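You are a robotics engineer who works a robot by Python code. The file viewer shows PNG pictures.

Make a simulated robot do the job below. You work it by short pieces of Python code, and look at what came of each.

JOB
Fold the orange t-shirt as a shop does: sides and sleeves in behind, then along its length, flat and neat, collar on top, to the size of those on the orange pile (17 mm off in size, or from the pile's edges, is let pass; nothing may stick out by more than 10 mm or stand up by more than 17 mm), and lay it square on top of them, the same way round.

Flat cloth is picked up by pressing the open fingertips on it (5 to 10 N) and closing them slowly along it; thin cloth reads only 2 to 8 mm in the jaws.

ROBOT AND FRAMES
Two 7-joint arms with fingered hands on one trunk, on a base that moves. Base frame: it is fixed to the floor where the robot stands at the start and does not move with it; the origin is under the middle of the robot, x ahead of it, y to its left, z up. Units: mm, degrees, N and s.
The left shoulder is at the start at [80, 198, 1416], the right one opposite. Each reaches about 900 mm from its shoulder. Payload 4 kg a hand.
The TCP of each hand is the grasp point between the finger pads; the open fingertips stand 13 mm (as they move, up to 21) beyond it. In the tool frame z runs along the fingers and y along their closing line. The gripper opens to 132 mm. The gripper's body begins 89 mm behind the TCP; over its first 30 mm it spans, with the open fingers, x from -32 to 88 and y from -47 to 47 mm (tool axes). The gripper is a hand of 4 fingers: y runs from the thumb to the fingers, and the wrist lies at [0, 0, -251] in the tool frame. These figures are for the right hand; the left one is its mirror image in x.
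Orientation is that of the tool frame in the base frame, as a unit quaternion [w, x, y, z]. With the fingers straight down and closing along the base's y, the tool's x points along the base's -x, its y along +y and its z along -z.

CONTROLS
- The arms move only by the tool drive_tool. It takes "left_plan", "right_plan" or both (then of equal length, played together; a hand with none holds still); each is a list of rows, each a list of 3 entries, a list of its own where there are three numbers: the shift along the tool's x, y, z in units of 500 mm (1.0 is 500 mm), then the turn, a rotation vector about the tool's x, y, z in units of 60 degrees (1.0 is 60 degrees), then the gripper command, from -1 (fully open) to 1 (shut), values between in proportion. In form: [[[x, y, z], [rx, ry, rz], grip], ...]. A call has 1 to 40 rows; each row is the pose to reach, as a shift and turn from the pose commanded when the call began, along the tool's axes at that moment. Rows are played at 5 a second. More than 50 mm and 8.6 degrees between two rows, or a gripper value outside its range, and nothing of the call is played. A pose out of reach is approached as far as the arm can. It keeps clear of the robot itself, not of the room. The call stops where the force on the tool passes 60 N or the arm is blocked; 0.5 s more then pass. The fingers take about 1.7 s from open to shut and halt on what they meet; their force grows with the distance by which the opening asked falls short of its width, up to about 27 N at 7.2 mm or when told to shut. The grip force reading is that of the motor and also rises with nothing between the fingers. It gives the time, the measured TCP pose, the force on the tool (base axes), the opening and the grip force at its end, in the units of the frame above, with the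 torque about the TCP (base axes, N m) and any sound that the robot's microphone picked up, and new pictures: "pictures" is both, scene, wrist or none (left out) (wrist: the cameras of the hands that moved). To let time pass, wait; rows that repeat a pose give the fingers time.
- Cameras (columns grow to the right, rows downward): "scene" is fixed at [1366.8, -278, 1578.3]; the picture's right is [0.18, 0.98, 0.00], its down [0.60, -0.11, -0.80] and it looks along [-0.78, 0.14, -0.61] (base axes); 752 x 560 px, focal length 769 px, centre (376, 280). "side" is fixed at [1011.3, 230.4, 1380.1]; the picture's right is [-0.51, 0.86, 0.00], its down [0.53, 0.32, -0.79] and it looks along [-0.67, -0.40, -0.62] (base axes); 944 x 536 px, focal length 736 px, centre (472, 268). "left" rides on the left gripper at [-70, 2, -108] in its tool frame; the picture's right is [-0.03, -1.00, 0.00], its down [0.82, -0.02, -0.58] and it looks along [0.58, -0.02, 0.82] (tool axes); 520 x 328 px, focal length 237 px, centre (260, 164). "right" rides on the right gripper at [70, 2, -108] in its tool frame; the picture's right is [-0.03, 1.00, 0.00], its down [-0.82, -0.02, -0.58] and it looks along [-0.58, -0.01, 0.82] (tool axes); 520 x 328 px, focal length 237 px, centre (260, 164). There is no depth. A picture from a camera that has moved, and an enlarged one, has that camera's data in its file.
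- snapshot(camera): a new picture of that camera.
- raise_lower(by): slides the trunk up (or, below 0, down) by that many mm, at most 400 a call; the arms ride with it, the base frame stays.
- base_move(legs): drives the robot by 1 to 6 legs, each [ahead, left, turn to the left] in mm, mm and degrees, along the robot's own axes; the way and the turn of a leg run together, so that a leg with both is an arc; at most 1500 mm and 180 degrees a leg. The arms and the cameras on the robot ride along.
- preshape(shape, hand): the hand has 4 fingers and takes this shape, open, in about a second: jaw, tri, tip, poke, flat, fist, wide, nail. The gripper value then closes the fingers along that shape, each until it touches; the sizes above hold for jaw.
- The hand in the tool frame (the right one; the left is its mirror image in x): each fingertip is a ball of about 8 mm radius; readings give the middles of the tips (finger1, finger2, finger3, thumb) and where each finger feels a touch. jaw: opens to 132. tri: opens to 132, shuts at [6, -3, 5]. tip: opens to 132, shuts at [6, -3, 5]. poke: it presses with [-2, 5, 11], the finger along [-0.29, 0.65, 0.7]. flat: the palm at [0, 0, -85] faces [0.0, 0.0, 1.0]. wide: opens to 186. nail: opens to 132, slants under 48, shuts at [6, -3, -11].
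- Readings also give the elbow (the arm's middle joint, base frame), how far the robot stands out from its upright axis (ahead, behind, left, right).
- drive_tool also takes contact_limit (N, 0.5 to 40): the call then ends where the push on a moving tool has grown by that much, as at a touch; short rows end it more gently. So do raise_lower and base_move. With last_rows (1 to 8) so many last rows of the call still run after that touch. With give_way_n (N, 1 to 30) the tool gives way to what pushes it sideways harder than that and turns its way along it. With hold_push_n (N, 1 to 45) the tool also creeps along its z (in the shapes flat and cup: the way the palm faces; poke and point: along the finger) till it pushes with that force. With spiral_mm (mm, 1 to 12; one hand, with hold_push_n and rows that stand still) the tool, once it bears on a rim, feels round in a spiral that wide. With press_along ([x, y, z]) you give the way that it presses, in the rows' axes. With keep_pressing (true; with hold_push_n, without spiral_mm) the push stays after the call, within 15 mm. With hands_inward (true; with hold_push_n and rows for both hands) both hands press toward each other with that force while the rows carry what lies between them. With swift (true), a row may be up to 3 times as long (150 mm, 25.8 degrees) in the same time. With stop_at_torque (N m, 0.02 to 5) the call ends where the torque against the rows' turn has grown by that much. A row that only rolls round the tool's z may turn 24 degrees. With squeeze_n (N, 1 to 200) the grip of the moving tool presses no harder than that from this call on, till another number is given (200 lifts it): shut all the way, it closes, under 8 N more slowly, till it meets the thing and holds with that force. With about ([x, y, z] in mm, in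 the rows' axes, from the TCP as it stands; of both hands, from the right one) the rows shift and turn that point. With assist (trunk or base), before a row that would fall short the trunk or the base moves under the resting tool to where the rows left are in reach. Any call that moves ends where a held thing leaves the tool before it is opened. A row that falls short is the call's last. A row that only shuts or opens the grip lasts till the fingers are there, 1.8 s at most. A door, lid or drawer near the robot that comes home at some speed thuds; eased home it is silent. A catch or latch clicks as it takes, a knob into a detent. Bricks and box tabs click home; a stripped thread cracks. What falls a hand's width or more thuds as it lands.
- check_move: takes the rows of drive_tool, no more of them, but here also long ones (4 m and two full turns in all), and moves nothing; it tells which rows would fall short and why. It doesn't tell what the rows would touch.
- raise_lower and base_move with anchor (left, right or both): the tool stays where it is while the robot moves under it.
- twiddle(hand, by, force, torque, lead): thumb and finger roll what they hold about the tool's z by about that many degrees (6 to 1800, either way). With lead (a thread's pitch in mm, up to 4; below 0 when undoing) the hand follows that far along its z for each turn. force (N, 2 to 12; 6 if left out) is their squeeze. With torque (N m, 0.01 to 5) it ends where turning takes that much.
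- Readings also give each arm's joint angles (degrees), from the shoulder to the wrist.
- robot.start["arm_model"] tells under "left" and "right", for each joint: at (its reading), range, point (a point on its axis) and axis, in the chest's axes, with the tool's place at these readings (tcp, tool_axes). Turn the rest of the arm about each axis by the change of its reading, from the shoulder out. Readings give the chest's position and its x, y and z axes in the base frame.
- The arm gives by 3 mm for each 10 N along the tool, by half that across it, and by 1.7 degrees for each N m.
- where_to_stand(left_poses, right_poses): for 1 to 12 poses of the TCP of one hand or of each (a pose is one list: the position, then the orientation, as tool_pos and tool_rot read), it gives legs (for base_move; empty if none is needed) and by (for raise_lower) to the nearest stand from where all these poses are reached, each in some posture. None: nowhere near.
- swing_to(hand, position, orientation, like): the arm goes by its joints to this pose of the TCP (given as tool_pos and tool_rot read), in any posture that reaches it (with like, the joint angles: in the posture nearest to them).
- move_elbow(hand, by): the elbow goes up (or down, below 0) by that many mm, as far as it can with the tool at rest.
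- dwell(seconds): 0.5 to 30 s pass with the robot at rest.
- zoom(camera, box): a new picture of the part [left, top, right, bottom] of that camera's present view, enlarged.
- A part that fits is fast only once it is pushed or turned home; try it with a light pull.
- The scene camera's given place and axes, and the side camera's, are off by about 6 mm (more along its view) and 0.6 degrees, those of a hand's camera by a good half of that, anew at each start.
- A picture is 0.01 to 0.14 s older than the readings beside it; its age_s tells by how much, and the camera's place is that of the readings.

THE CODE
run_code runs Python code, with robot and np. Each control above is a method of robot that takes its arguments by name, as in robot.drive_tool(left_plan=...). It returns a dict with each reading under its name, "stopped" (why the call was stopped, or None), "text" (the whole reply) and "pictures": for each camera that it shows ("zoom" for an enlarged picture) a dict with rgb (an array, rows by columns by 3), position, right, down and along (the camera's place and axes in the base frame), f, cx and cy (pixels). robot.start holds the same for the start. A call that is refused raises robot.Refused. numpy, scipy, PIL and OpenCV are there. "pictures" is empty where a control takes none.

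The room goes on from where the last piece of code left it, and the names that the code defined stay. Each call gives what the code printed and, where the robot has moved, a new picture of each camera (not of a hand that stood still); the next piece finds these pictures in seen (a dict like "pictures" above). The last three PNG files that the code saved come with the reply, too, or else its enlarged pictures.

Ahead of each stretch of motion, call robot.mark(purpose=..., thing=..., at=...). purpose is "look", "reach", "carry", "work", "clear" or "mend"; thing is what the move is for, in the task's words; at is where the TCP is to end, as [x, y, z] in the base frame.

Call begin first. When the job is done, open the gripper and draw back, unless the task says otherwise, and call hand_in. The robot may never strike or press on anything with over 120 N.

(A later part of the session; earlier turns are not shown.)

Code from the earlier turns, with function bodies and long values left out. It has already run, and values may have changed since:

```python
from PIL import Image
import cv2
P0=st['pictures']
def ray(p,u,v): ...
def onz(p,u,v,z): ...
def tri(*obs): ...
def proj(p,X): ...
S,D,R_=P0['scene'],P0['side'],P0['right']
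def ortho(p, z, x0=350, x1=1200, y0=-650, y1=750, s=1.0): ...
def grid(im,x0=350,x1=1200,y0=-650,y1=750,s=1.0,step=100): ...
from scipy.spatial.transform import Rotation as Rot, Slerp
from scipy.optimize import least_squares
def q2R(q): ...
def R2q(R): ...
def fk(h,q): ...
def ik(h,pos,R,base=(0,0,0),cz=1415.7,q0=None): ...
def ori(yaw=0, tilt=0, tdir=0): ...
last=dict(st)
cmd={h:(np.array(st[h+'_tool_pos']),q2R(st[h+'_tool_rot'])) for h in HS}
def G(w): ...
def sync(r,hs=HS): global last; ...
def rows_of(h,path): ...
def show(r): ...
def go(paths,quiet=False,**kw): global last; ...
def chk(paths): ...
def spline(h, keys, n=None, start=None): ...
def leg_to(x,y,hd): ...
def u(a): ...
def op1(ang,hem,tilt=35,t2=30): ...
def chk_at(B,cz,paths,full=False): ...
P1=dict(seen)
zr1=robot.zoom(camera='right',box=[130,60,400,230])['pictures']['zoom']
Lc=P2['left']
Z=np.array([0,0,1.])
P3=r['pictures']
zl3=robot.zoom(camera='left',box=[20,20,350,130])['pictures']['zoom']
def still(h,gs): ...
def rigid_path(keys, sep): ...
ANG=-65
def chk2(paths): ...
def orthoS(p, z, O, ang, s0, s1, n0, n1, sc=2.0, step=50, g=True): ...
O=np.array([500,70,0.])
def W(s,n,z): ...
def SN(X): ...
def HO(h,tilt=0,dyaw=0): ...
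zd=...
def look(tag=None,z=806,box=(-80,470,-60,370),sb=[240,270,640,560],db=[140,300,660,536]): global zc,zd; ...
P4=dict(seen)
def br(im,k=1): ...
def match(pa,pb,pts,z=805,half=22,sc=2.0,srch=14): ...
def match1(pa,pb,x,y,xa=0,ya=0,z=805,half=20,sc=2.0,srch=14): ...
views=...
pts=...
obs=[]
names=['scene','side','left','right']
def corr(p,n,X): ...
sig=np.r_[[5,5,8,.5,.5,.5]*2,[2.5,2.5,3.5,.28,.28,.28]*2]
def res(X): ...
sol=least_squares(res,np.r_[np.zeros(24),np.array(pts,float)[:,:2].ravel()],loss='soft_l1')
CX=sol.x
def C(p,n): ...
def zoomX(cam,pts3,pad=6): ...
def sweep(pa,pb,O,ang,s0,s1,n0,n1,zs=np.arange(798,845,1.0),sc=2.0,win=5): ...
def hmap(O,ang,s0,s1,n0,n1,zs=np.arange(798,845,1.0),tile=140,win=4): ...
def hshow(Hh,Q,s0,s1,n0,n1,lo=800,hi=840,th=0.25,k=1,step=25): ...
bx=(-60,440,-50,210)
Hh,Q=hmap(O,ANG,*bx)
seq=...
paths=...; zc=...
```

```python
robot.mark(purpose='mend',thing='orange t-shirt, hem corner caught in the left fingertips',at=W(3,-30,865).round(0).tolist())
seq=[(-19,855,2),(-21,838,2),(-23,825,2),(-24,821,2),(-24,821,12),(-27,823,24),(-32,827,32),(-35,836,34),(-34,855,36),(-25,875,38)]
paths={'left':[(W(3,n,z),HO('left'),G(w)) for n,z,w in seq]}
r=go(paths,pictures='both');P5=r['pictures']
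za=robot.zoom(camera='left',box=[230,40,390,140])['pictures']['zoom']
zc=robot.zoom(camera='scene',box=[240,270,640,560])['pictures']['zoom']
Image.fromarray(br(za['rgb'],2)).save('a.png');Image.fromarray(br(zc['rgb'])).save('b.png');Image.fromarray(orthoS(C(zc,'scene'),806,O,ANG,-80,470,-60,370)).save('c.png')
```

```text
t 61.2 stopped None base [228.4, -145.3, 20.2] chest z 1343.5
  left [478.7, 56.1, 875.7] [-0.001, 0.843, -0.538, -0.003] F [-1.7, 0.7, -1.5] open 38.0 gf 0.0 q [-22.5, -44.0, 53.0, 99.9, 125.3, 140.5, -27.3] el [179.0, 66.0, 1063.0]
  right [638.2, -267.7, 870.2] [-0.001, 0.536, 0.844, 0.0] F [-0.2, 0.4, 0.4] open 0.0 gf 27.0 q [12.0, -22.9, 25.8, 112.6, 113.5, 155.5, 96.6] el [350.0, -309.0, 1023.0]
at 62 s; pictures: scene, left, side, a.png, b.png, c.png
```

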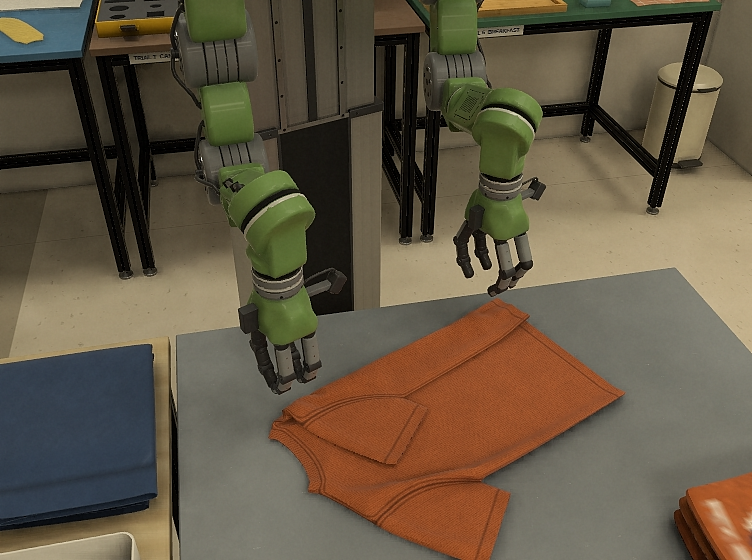

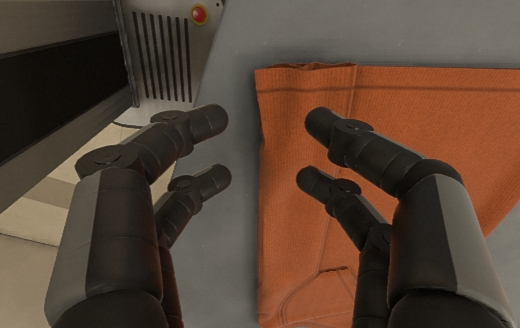

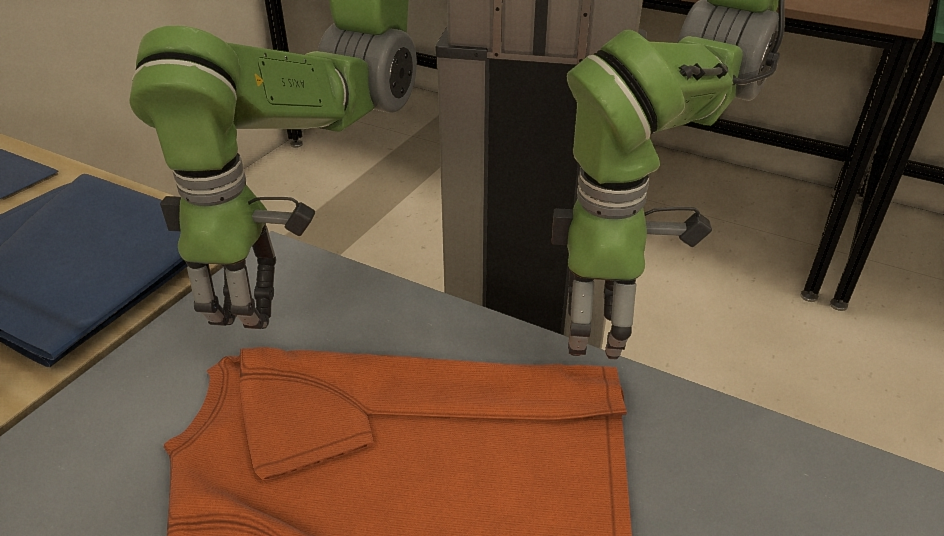

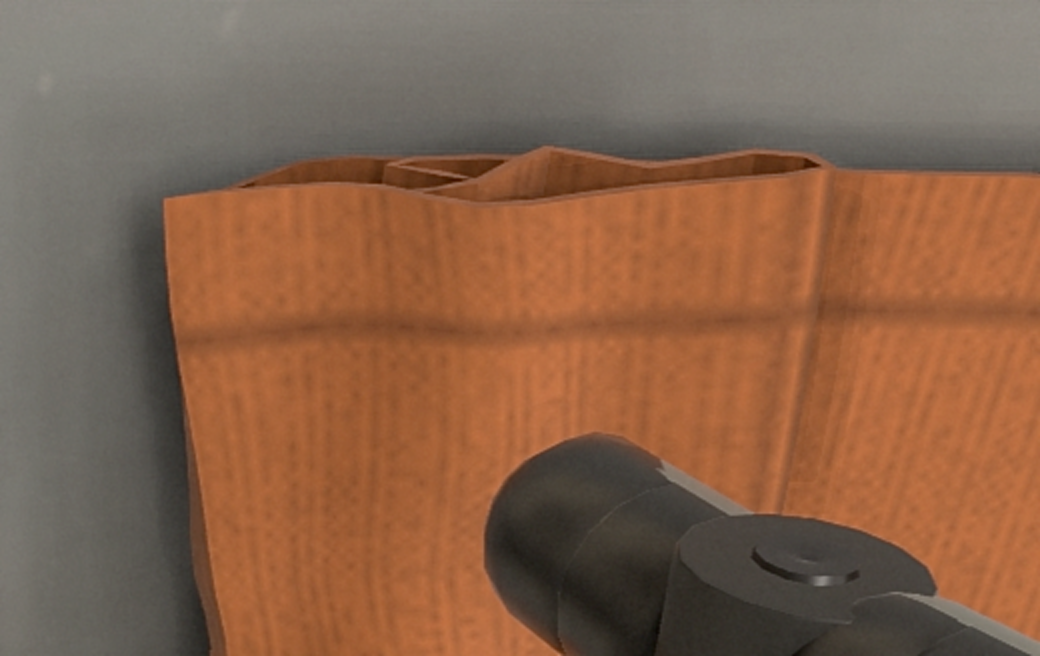

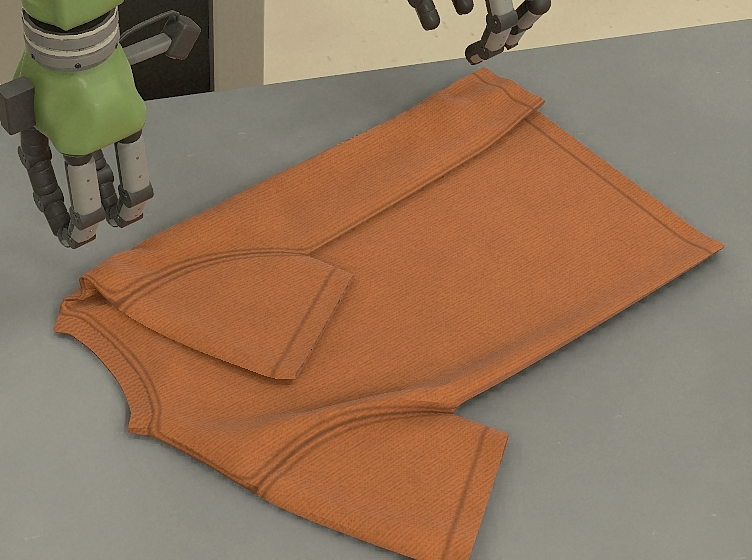

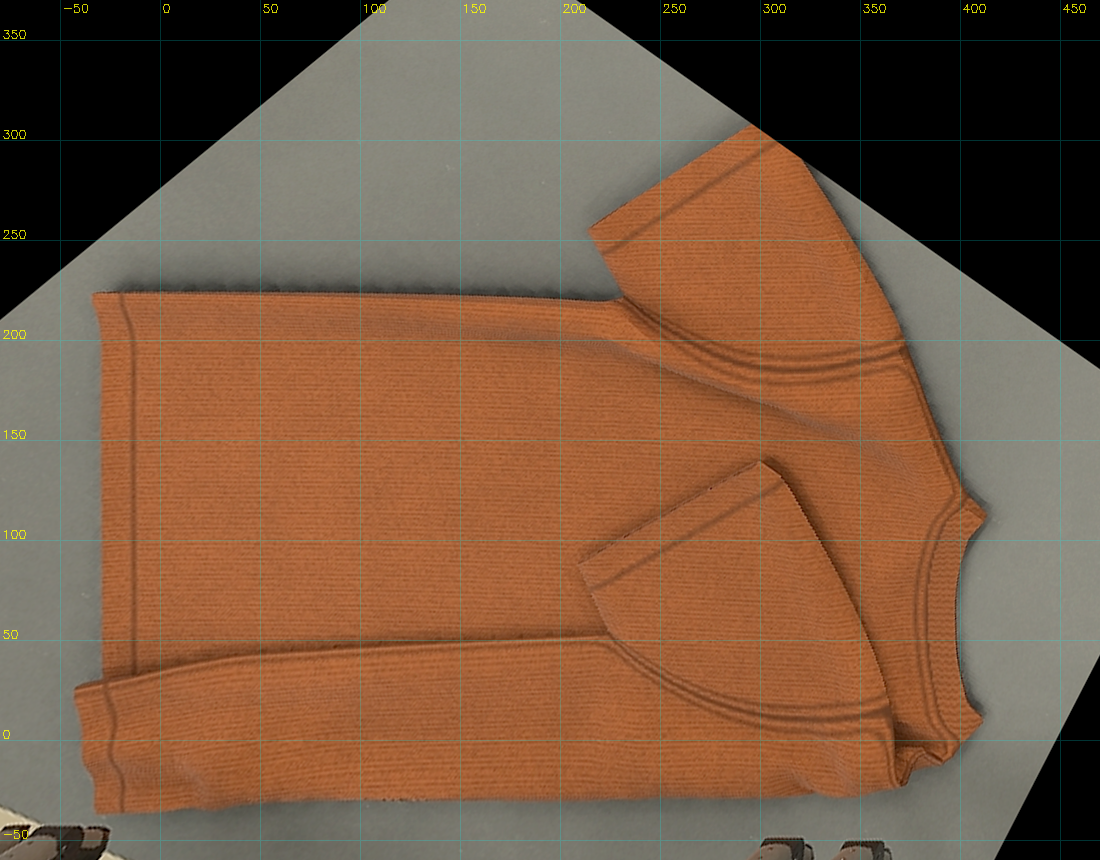

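```python
pl_=C(P5['left'],'left');pr_=C(robot.snapshot(camera='right')['pictures']['right'],'right')
zl=C(robot.zoom(camera='left',box=[200,0,420,328])['pictures']['zoom'],'left')
zr=C(robot.zoom(camera='right',box=[220,0,440,170])['pictures']['zoom'],'right')
print(SN(pl_['position']),SN(pr_['position']))
Image.fromarray(np.vstack([orthoS(pl_,812,O,ANG,-80,470,-60,100),orthoS(zr,812,O,ANG,-80,470,-60,130)])).save('a.png')
zaC=C(za,'left');zcC=C(zc,'scene')
for a,b in (((165,200),(484,68)),((825,165),(544,102))): print(SN(tri((zaC,a[0]/2,a[1]/2),(zcC,*b))[0]))
zb=robot.zoom(camera='scene',box=[255,385,355,460])['pictures']['zoom'];ze=robot.zoom(camera='side',box=[170,335,300,410])['pictures']['zoom']
Image.fromarray(br(ze['rgb'])).save('b.png');Image.fromarray(br(zr['rgb'],2)).save('c.png')
```

```text
[-65.6 -28.3 982.8] [293.9 -15.  982.4]
[-26.2 -30.6 811.2]
[-32.   35.8 816.3]
at 65 s; pictures: a.png, b.png, c.png
```

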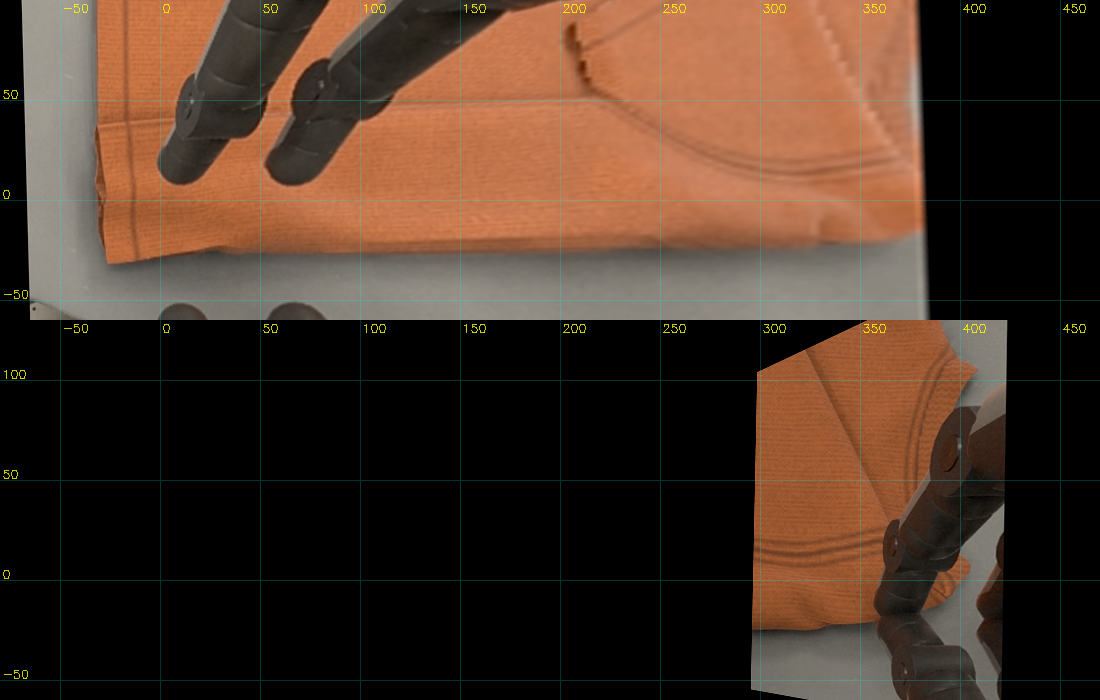

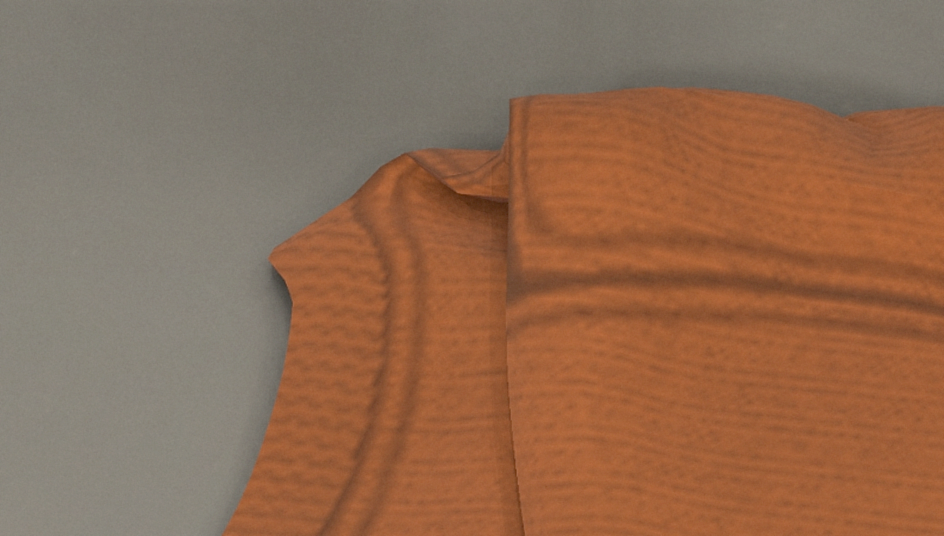

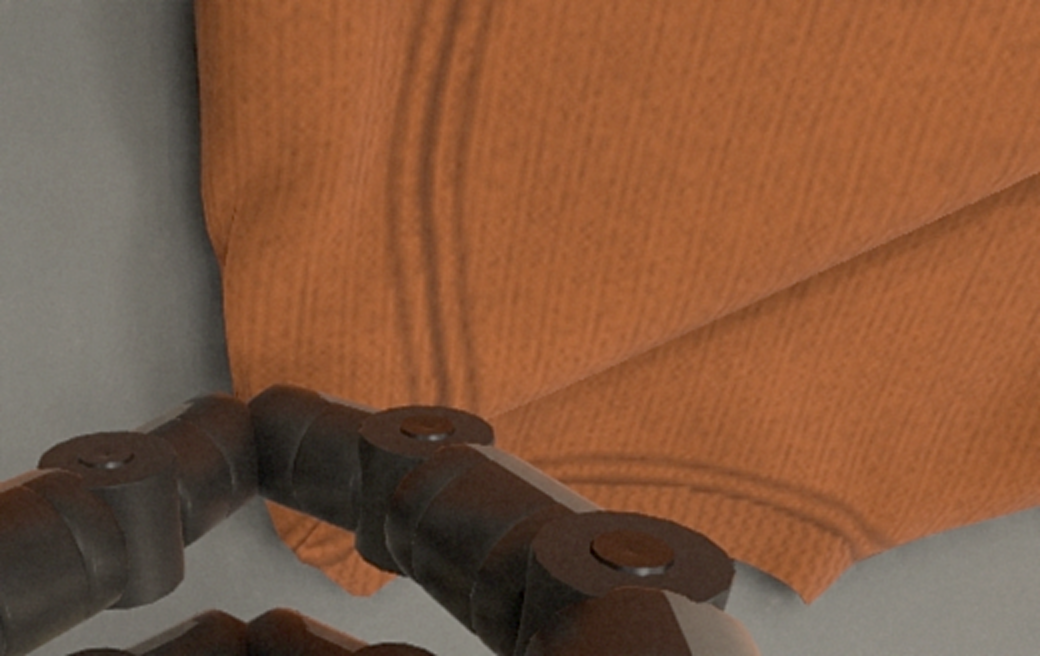

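```python
robot.mark(purpose='reach',thing='orange t-shirt, far hem corner and far cuff',at=W(286,280,816).round(0).tolist())
pl=spline('left',[(5,W(2,95,885),HO('left'),G(36)),(10,W(0,215,868),HO('left'),G(35))])
pr=spline('right',[(5,W(325,130,890),HO('right',0,16),G(36)),(10,W(286,280,872),HO('right',0,32),G(36))])
if chk2({'left':pl,'right':pr}):
    r=go({'left':pl,'right':pr},pictures='both');P6=r['pictures']
    Image.fromarray(orthoS(C(P6['right'],'right'),805,O,ANG,180,420,140,350,4,25)).save('a.png')
    Image.fromarray(orthoS(C(P6['left'],'left'),809,O,ANG,-60,180,100,280,4,25)).save('b.png')
```

```text
ok
t 68.3 stopped None base [228.4, -145.3, 20.2] chest z 1343.5
  left [695.2, 161.4, 867.6] [0.0, 0.843, -0.537, -0.002] F [-1.2, 0.5, 1.1] open 35.1 gf 0.0 q [-8.5, 6.1, 39.8, 57.4, 133.0, 129.8, -33.7] el [394.0, 98.0, 1086.0]
  right [875.2, -71.1, 871.6] [-0.001, 0.282, 0.959, 0.0] F [-0.6, 0.0, 1.3] open 36.2 gf 0.1 q [-4.7, 39.5, 2.7, 56.6, 137.8, 122.3, 105.5] el [594.0, -202.0, 1114.0]
at 68 s; pictures: scene, right, left, side, a.png, b.png
```

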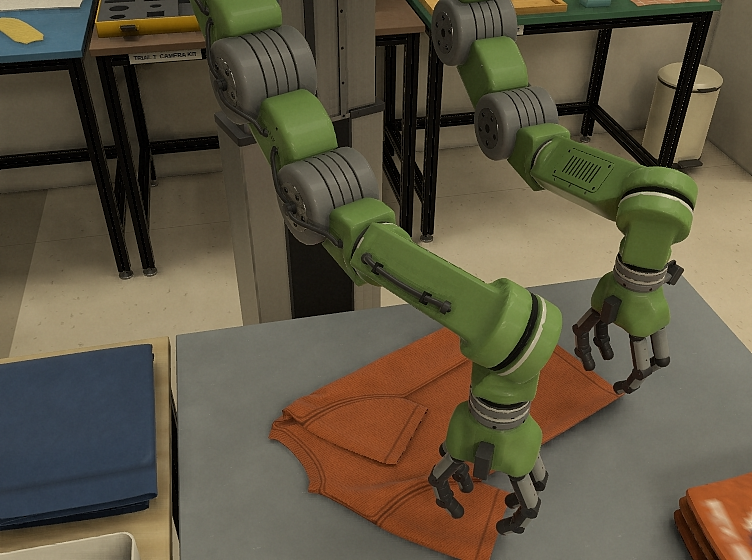

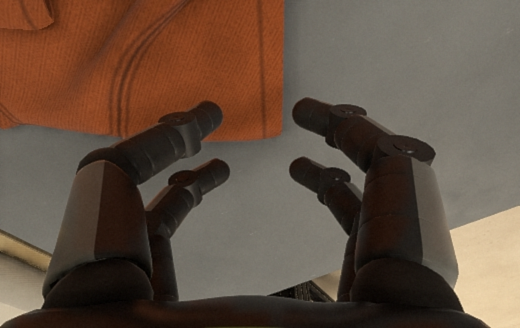

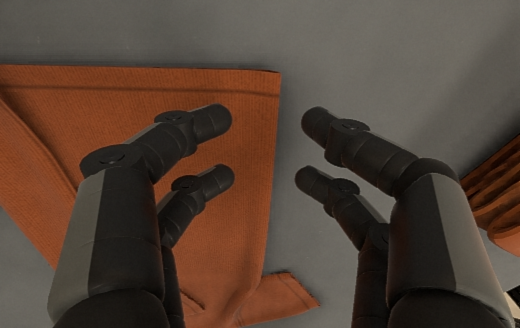

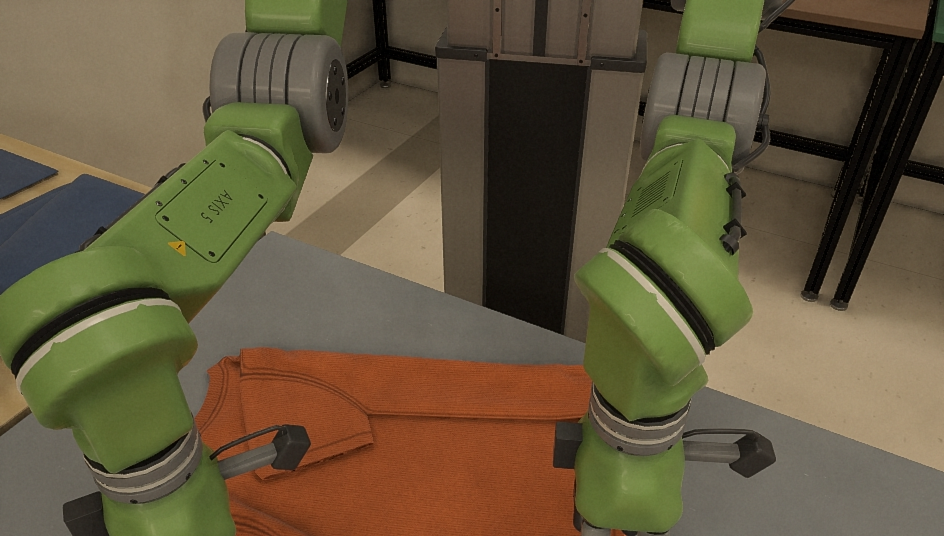

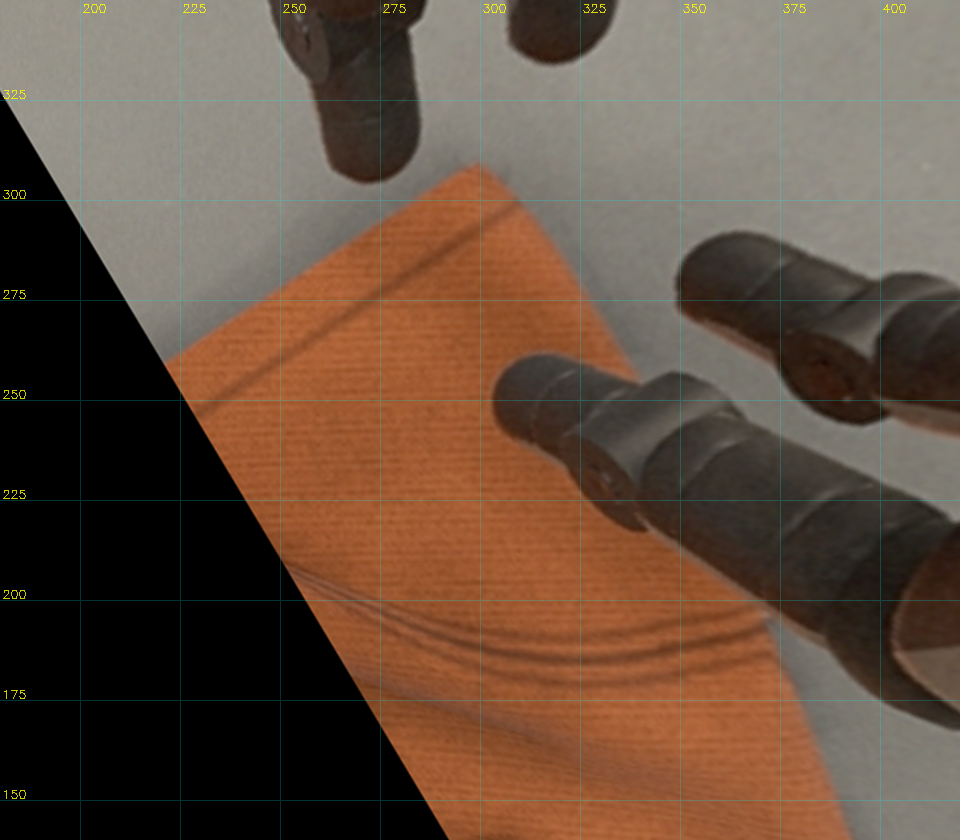

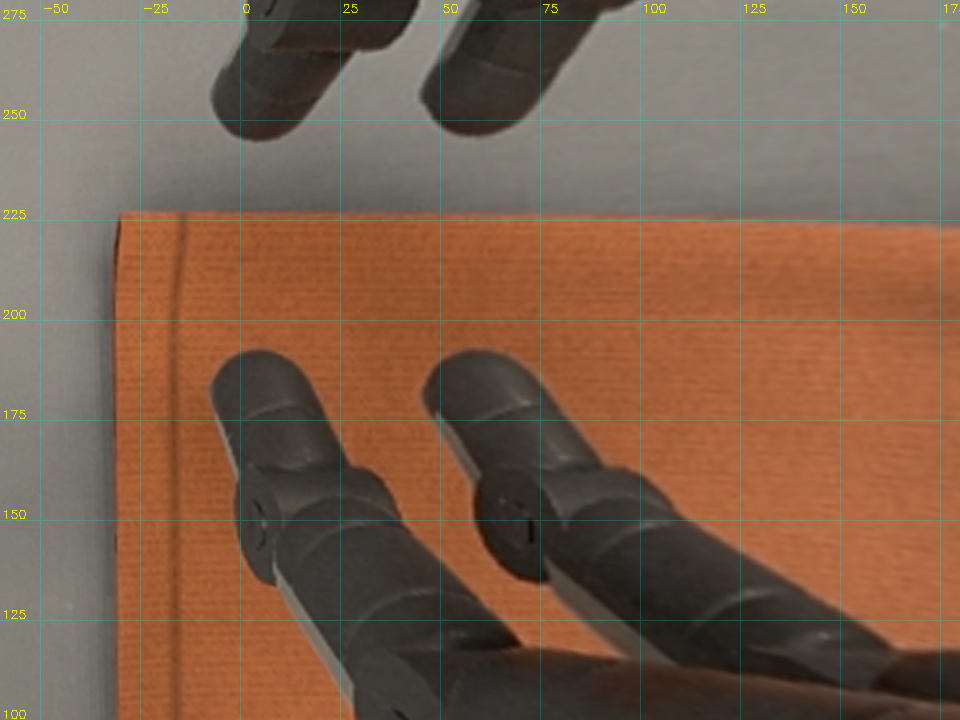

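```python
pl=spline('left',[(2,W(0,211,845),HO('left'),G(35)),(4,W(0,211,819),HO('left'),G(35))])
pr=spline('right',[(2,W(276,273,845),HO('right',0,32),G(36)),(4,W(275,272.4,819),HO('right',0,32),G(36))])
r=go({'left':pl,'right':pr},pictures='none')
robot.mark(purpose='work',thing='orange t-shirt, pinch hem corner and cuff',at=W(279,266,814).round(0).tolist())
def pinch(h,w0,shift,n=9,pre=5):
    p,R=cmd[h];out=[(p.copy(),R,G(w0))]*pre
    for f in np.linspace(0,1,n+1)[1:]: out.append((p+np.array(shift)*min(1,f*w0/(w0-5)),R,G(w0*(1-f))))
    return out+[out[-1]]
r=go({'left':pinch('left',35,-14*u(ANG+90)),'right':pinch('right',36,-8*u(ANG+122))},hold_push_n=7,pictures='both')
print(SN(r['left_tool_pos']),SN(r['right_tool_pos']))
z=robot.zoom(camera='left',box=[190,70,350,200]);z=robot.zoom(camera='right',box=[180,70,340,200])
```

```text
t 70.2 stopped None base [228.4, -145.3, 20.2] chest z 1343.5
  left [691.3, 159.5, 819.0] [0.0, 0.843, -0.537, -0.002] F [-1.3, 0.7, 0.8] open 34.9 gf 0.1 q [-8.6, 7.6, 32.3, 57.0, 139.2, 119.5, -27.3] el [388.0, 96.0, 1071.0]
  right [862.8, -63.2, 819.5] [-0.001, 0.282, 0.959, 0.0] F [-0.7, 0.9, 1.6] open 36.2 gf 0.1 q [-6.0, 40.2, -2.0, 52.4, 144.4, 110.1, 113.5] el [586.0, -200.0, 1106.0]
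t 73.7 stopped None base [228.4, -145.3, 20.2] chest z 1343.6
  left [679.1, 154.1, 812.1] [-0.002, 0.843, -0.538, 0.0] F [2.2, 2.1, 8.6] open 12.2 gf 26.9 q [-9.0, 4.8, 32.6, 59.3, 139.5, 118.9, -26.6] el [375.0, 92.0, 1065.0]
  right [859.1, -69.7, 813.4] [0.001, 0.282, 0.959, 0.002] F [-0.7, 1.6, 6.0] open 14.2 gf 27.2 q [-5.6, 38.9, -1.9, 53.4, 144.8, 109.5, 113.3] el [582.0, -204.0, 1100.0]
[-5.000e-01  1.979e+02  8.121e+02] [278.4 266.4 813.4]
at 74 s; pictures: scene, right, left, side, 106_zoom.png, 107_zoom.png
```

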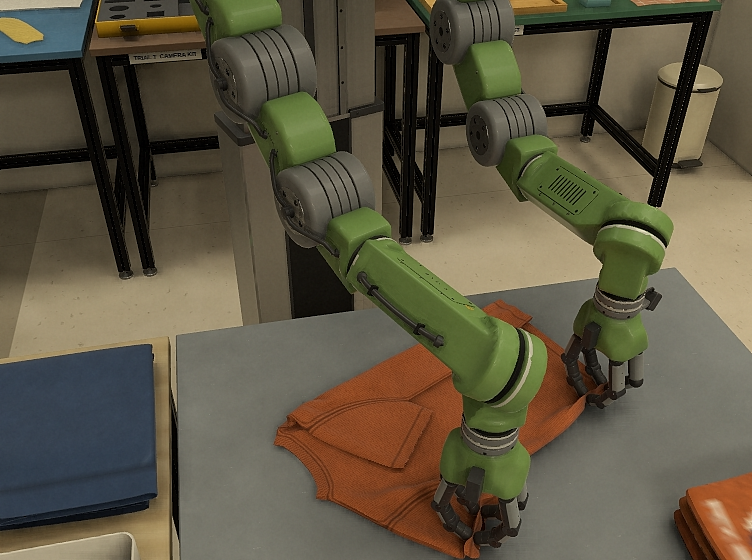

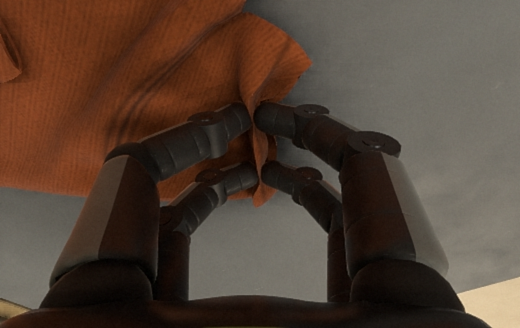

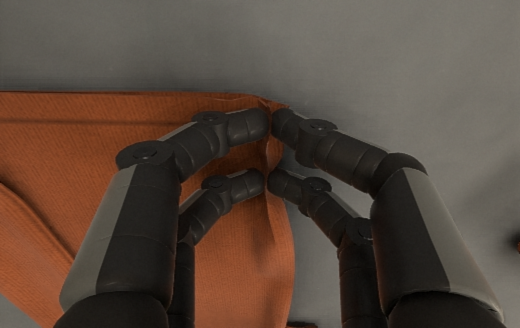

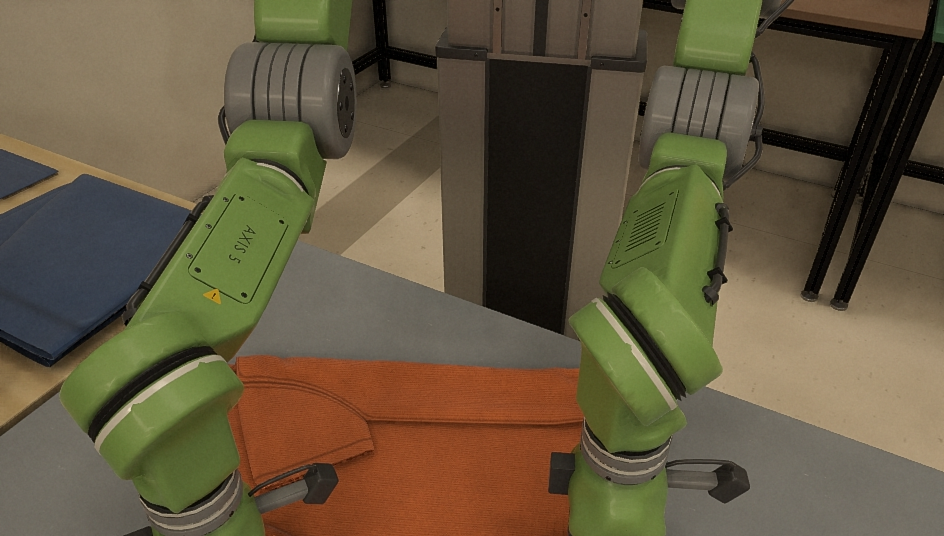

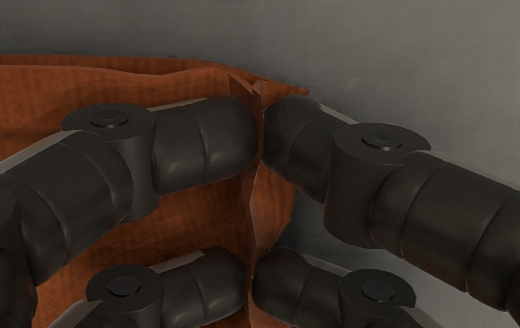

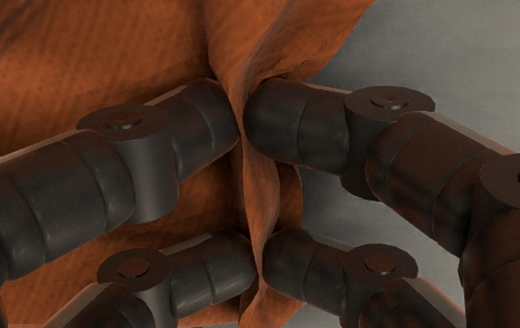

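```python
def look(z=806,box=(-80,470,-60,370),sb=[240,270,640,560],db=[140,300,660,536]):
    global zc,zd
    zc=C(robot.zoom(camera='scene',box=sb)['pictures']['zoom'],'scene')
    zd=C(robot.zoom(camera='side',box=db)['pictures']['zoom'],'side')
    Image.fromarray(orthoS(zc,z,O,ANG,*box)).save('a.png')
    Image.fromarray(br(zc['rgb'])).save('b.png')
    Image.fromarray(orthoS(zd,z,O,ANG,*box)).save('c.png')
look()
```

```text
at 78 s; pictures: a.png, b.png, c.png
```

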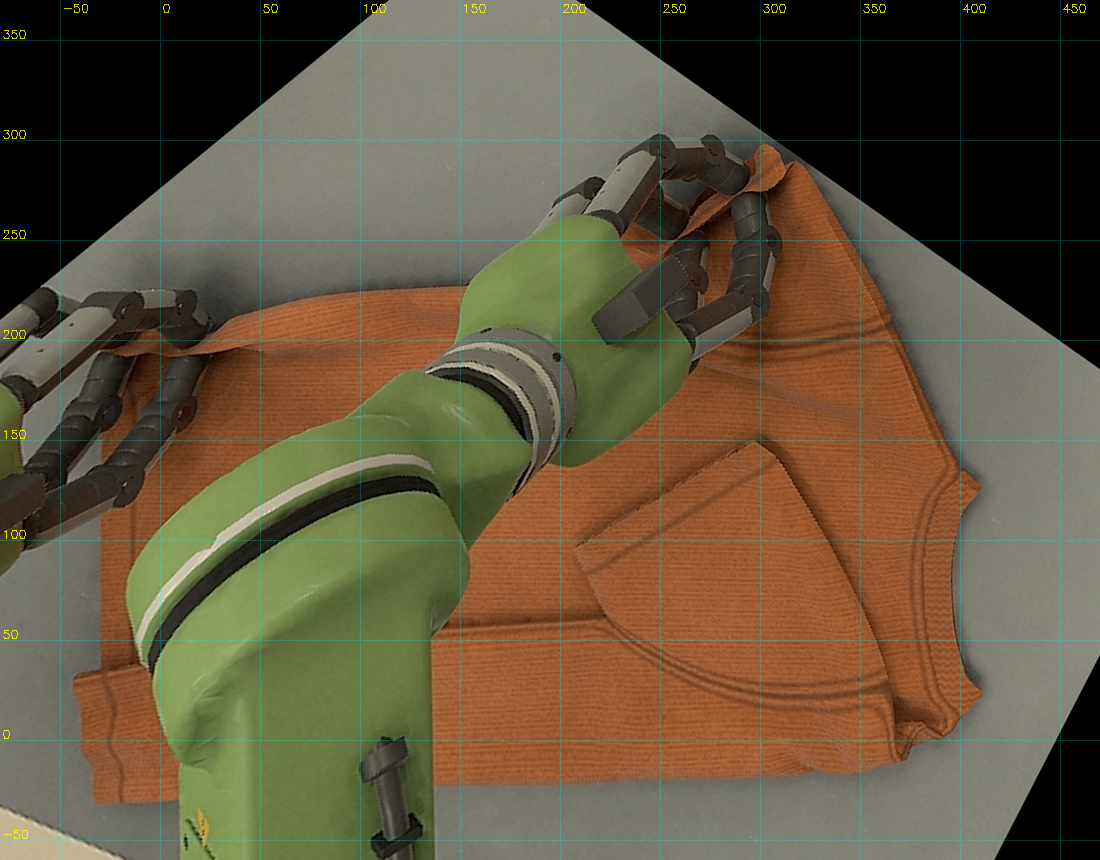

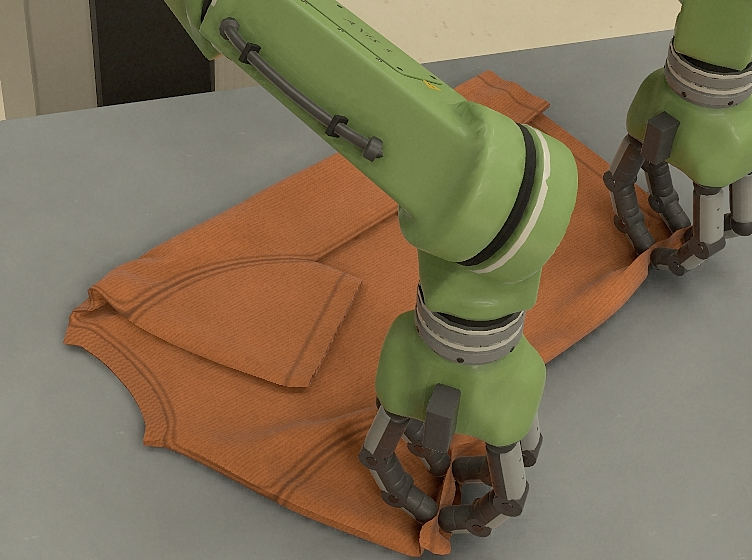

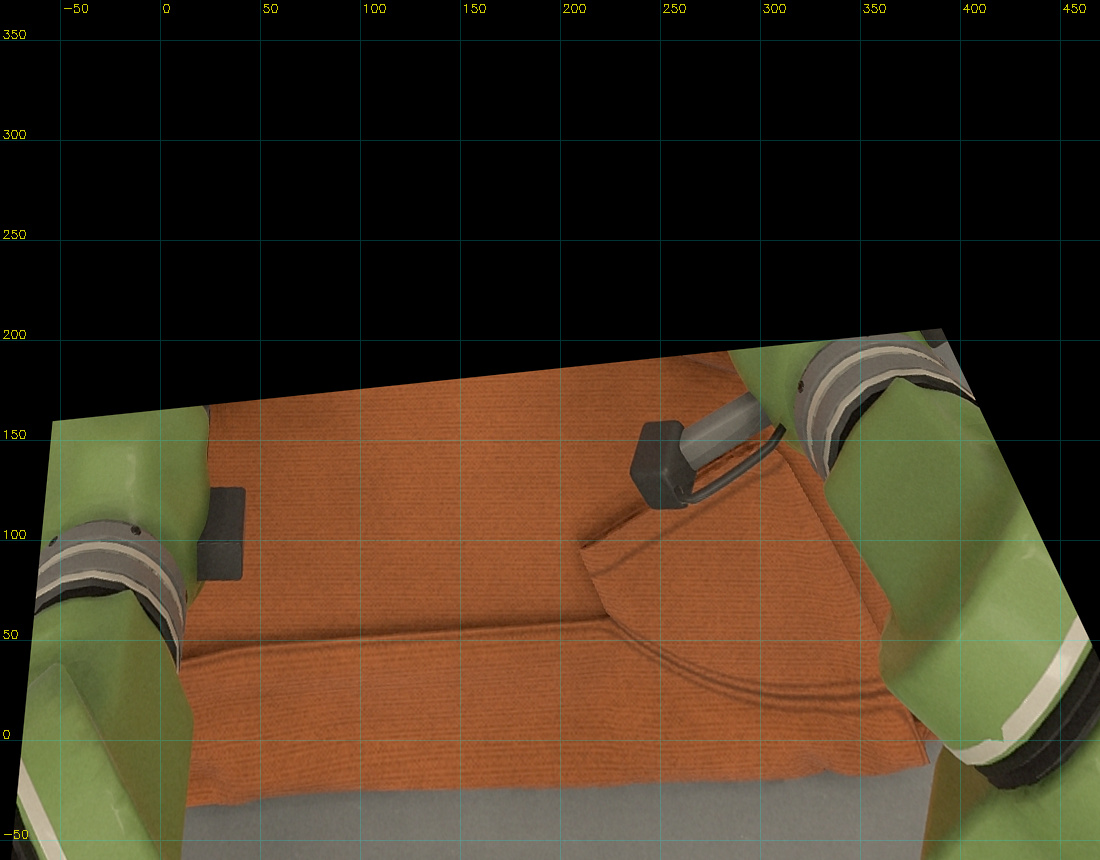

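```python
def HO2(h,tilt=0,dyaw=0): return ori((180 if h=='left' else 0)+ANG+dyaw,tilt,ANG+dyaw+270)
def arc(h,end,ztop,y0,y1,tilt,N=18,fend=1.0):
    a=SN(cmd[h][0]);e=np.array(end,float);out=[]
    for i in range(1,N+1):
        x=i/N;f=(0.6*x+0.4*(3*x*x-2*x**3))*fend;ph=np.pi*f;c=(1-np.cos(ph))/2
        zb=a[2]+(e[2]-a[2])*c
        out.append((W(a[0]+(e[0]-a[0])*c,a[1]+(e[1]-a[1])*c,zb+(ztop-(a[2]+e[2])/2)*np.sin(ph)),HO2(h,tilt*min(1,max(0,(f-0.15)/0.7)),y0+(y1-y0)*c),1.0))
    return out
paths={'left':arc('left',(1.5,130,827),850,0,2,24,fend=0.96),'right':arc('right',(281,73,831),908,32,-29.5,24,fend=0.97)}
print(SN(paths['left'][-1][0]),SN(paths['right'][-1][0]))
if chk2(paths):
    robot.mark(purpose='work',thing='orange t-shirt, fold the second side and sleeve in',at=paths['right'][-1][0].round(0).tolist())
    r=go(paths,pictures='both');P7=r['pictures'];look(810)
```

```text
[  1.5 130.3 830.8] [281.   73.4 839. ]
{'right hand would fall short': 'row 16, 17, 18 (row 16: joint 7 at its end (1 is at the shoulder); short by 15.0 mm and 2.0 degrees; another posture of the arm reaches the last pose; with assist the robot looks for a place from which the rows are in reach)'}
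at 81 s; pictures: scene, side
```

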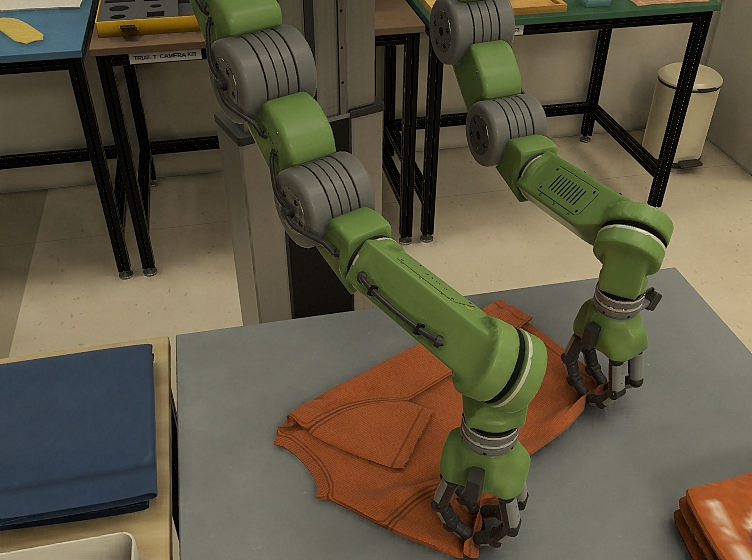

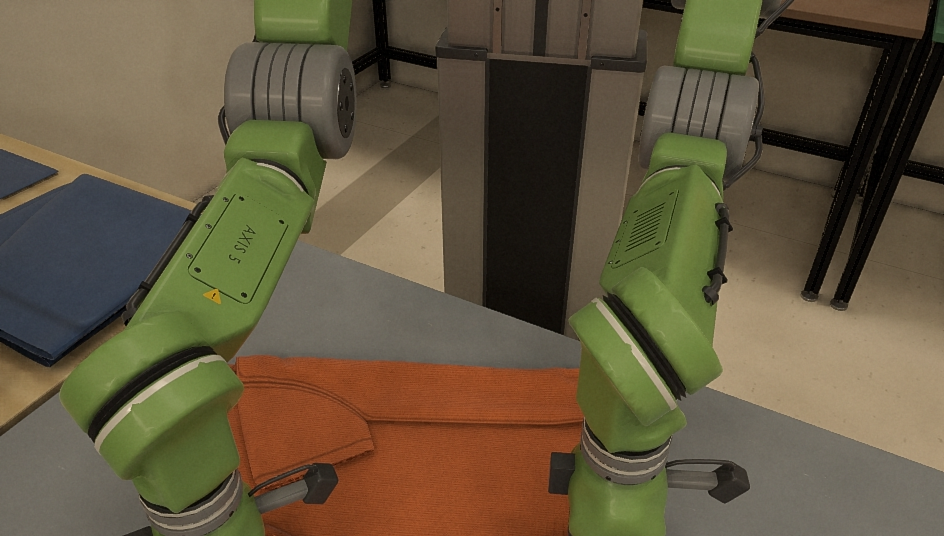

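```python
Bn=last['robot x, y, heading'];q0=last['right_joint angles']
for dy in (-29.5,-24,-18):
    for t in (10,17,24):
        q,e,_=ik('right',W(281,62,829),HO2('right',t,dy),Bn,1343,[0,-10,20,100,130,130,140]);print(dy,t,round(e),q.round(0))
for dy,t in ((-25,17),(-22,20)):
    p=arc('right',(281,60,829),908,32,dy,t);chk2({'right':p})
```

```text
-29.5 10 0 [ -9. -14.  16. 107. 131. 125. 169.]
-29.5 17 15 [-11.  -3. -12. 126. 129. 122. 170.]
-29.5 24 38 [-11.  -5. -12. 129. 129. 118. 170.]
-24 10 0 [ -9. -15.  16. 107. 132. 124. 164.]
-24 17 2 [-11.  -5. -12. 126. 133. 116. 170.]
-24 24 25 [-11.  -7. -12. 129. 135. 110. 170.]
-18 10 0 [ -8. -16.  17. 107. 134. 123. 158.]
-18 17 0 [-10. -19.  15. 112. 137. 111. 166.]
-18 24 9 [-11. -10. -12. 129. 139. 104. 170.]
ok
ok
at 84 s; pictures: scene, side
```

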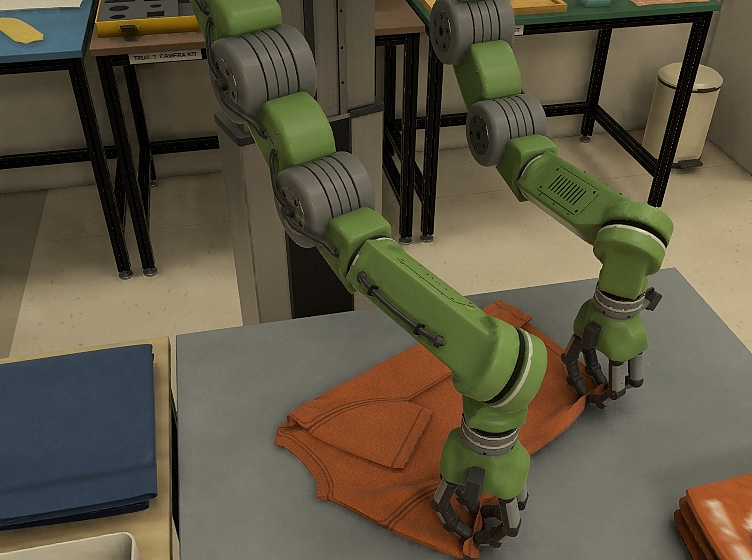

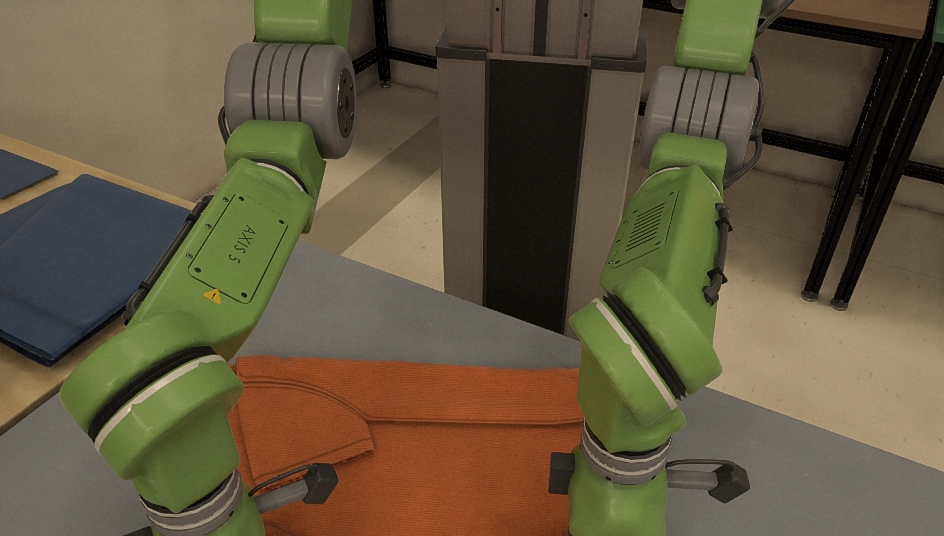

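```python
paths={'left':arc('left',(1.5,130,827),850,0,2,24,fend=0.96),'right':arc('right',(281,73,831),908,32,-25,14,fend=0.97)}
robot.mark(purpose='work',thing='orange t-shirt, fold the second side and sleeve in',at=paths['right'][-1][0].round(0).tolist())
r=go(paths,pictures='both');sync(r);P7=r['pictures'];print(SN(cmd['left'][0]),SN(cmd['right'][0]));look(810)
```

```text
t 88.7 stopped None base [228.4, -145.3, 20.2] chest z 1343.5
  left [617.1, 123.4, 827.3] [-0.175, 0.834, -0.512, 0.107] F [-0.5, 1.0, 1.8] open 11.0 gf 26.8 q [-17.7, -25.3, 33.1, 94.0, 141.2, 96.2, -4.9] el [220.0, 64.0, 1030.0]
  right [683.7, -154.2, 836.9] [0.087, 0.7, 0.704, 0.086] F [-1.8, -0.2, 1.8] open 13.7 gf 26.7 q [-10.9, -9.9, 6.0, 114.4, 130.7, 121.8, 167.0] el [366.0, -309.0, 1008.0]
[  1.1 128.7 827.3] [280.8  71.7 836.9]
at 89 s; pictures: scene, right, left, side, a.png, b.png, c.png
```

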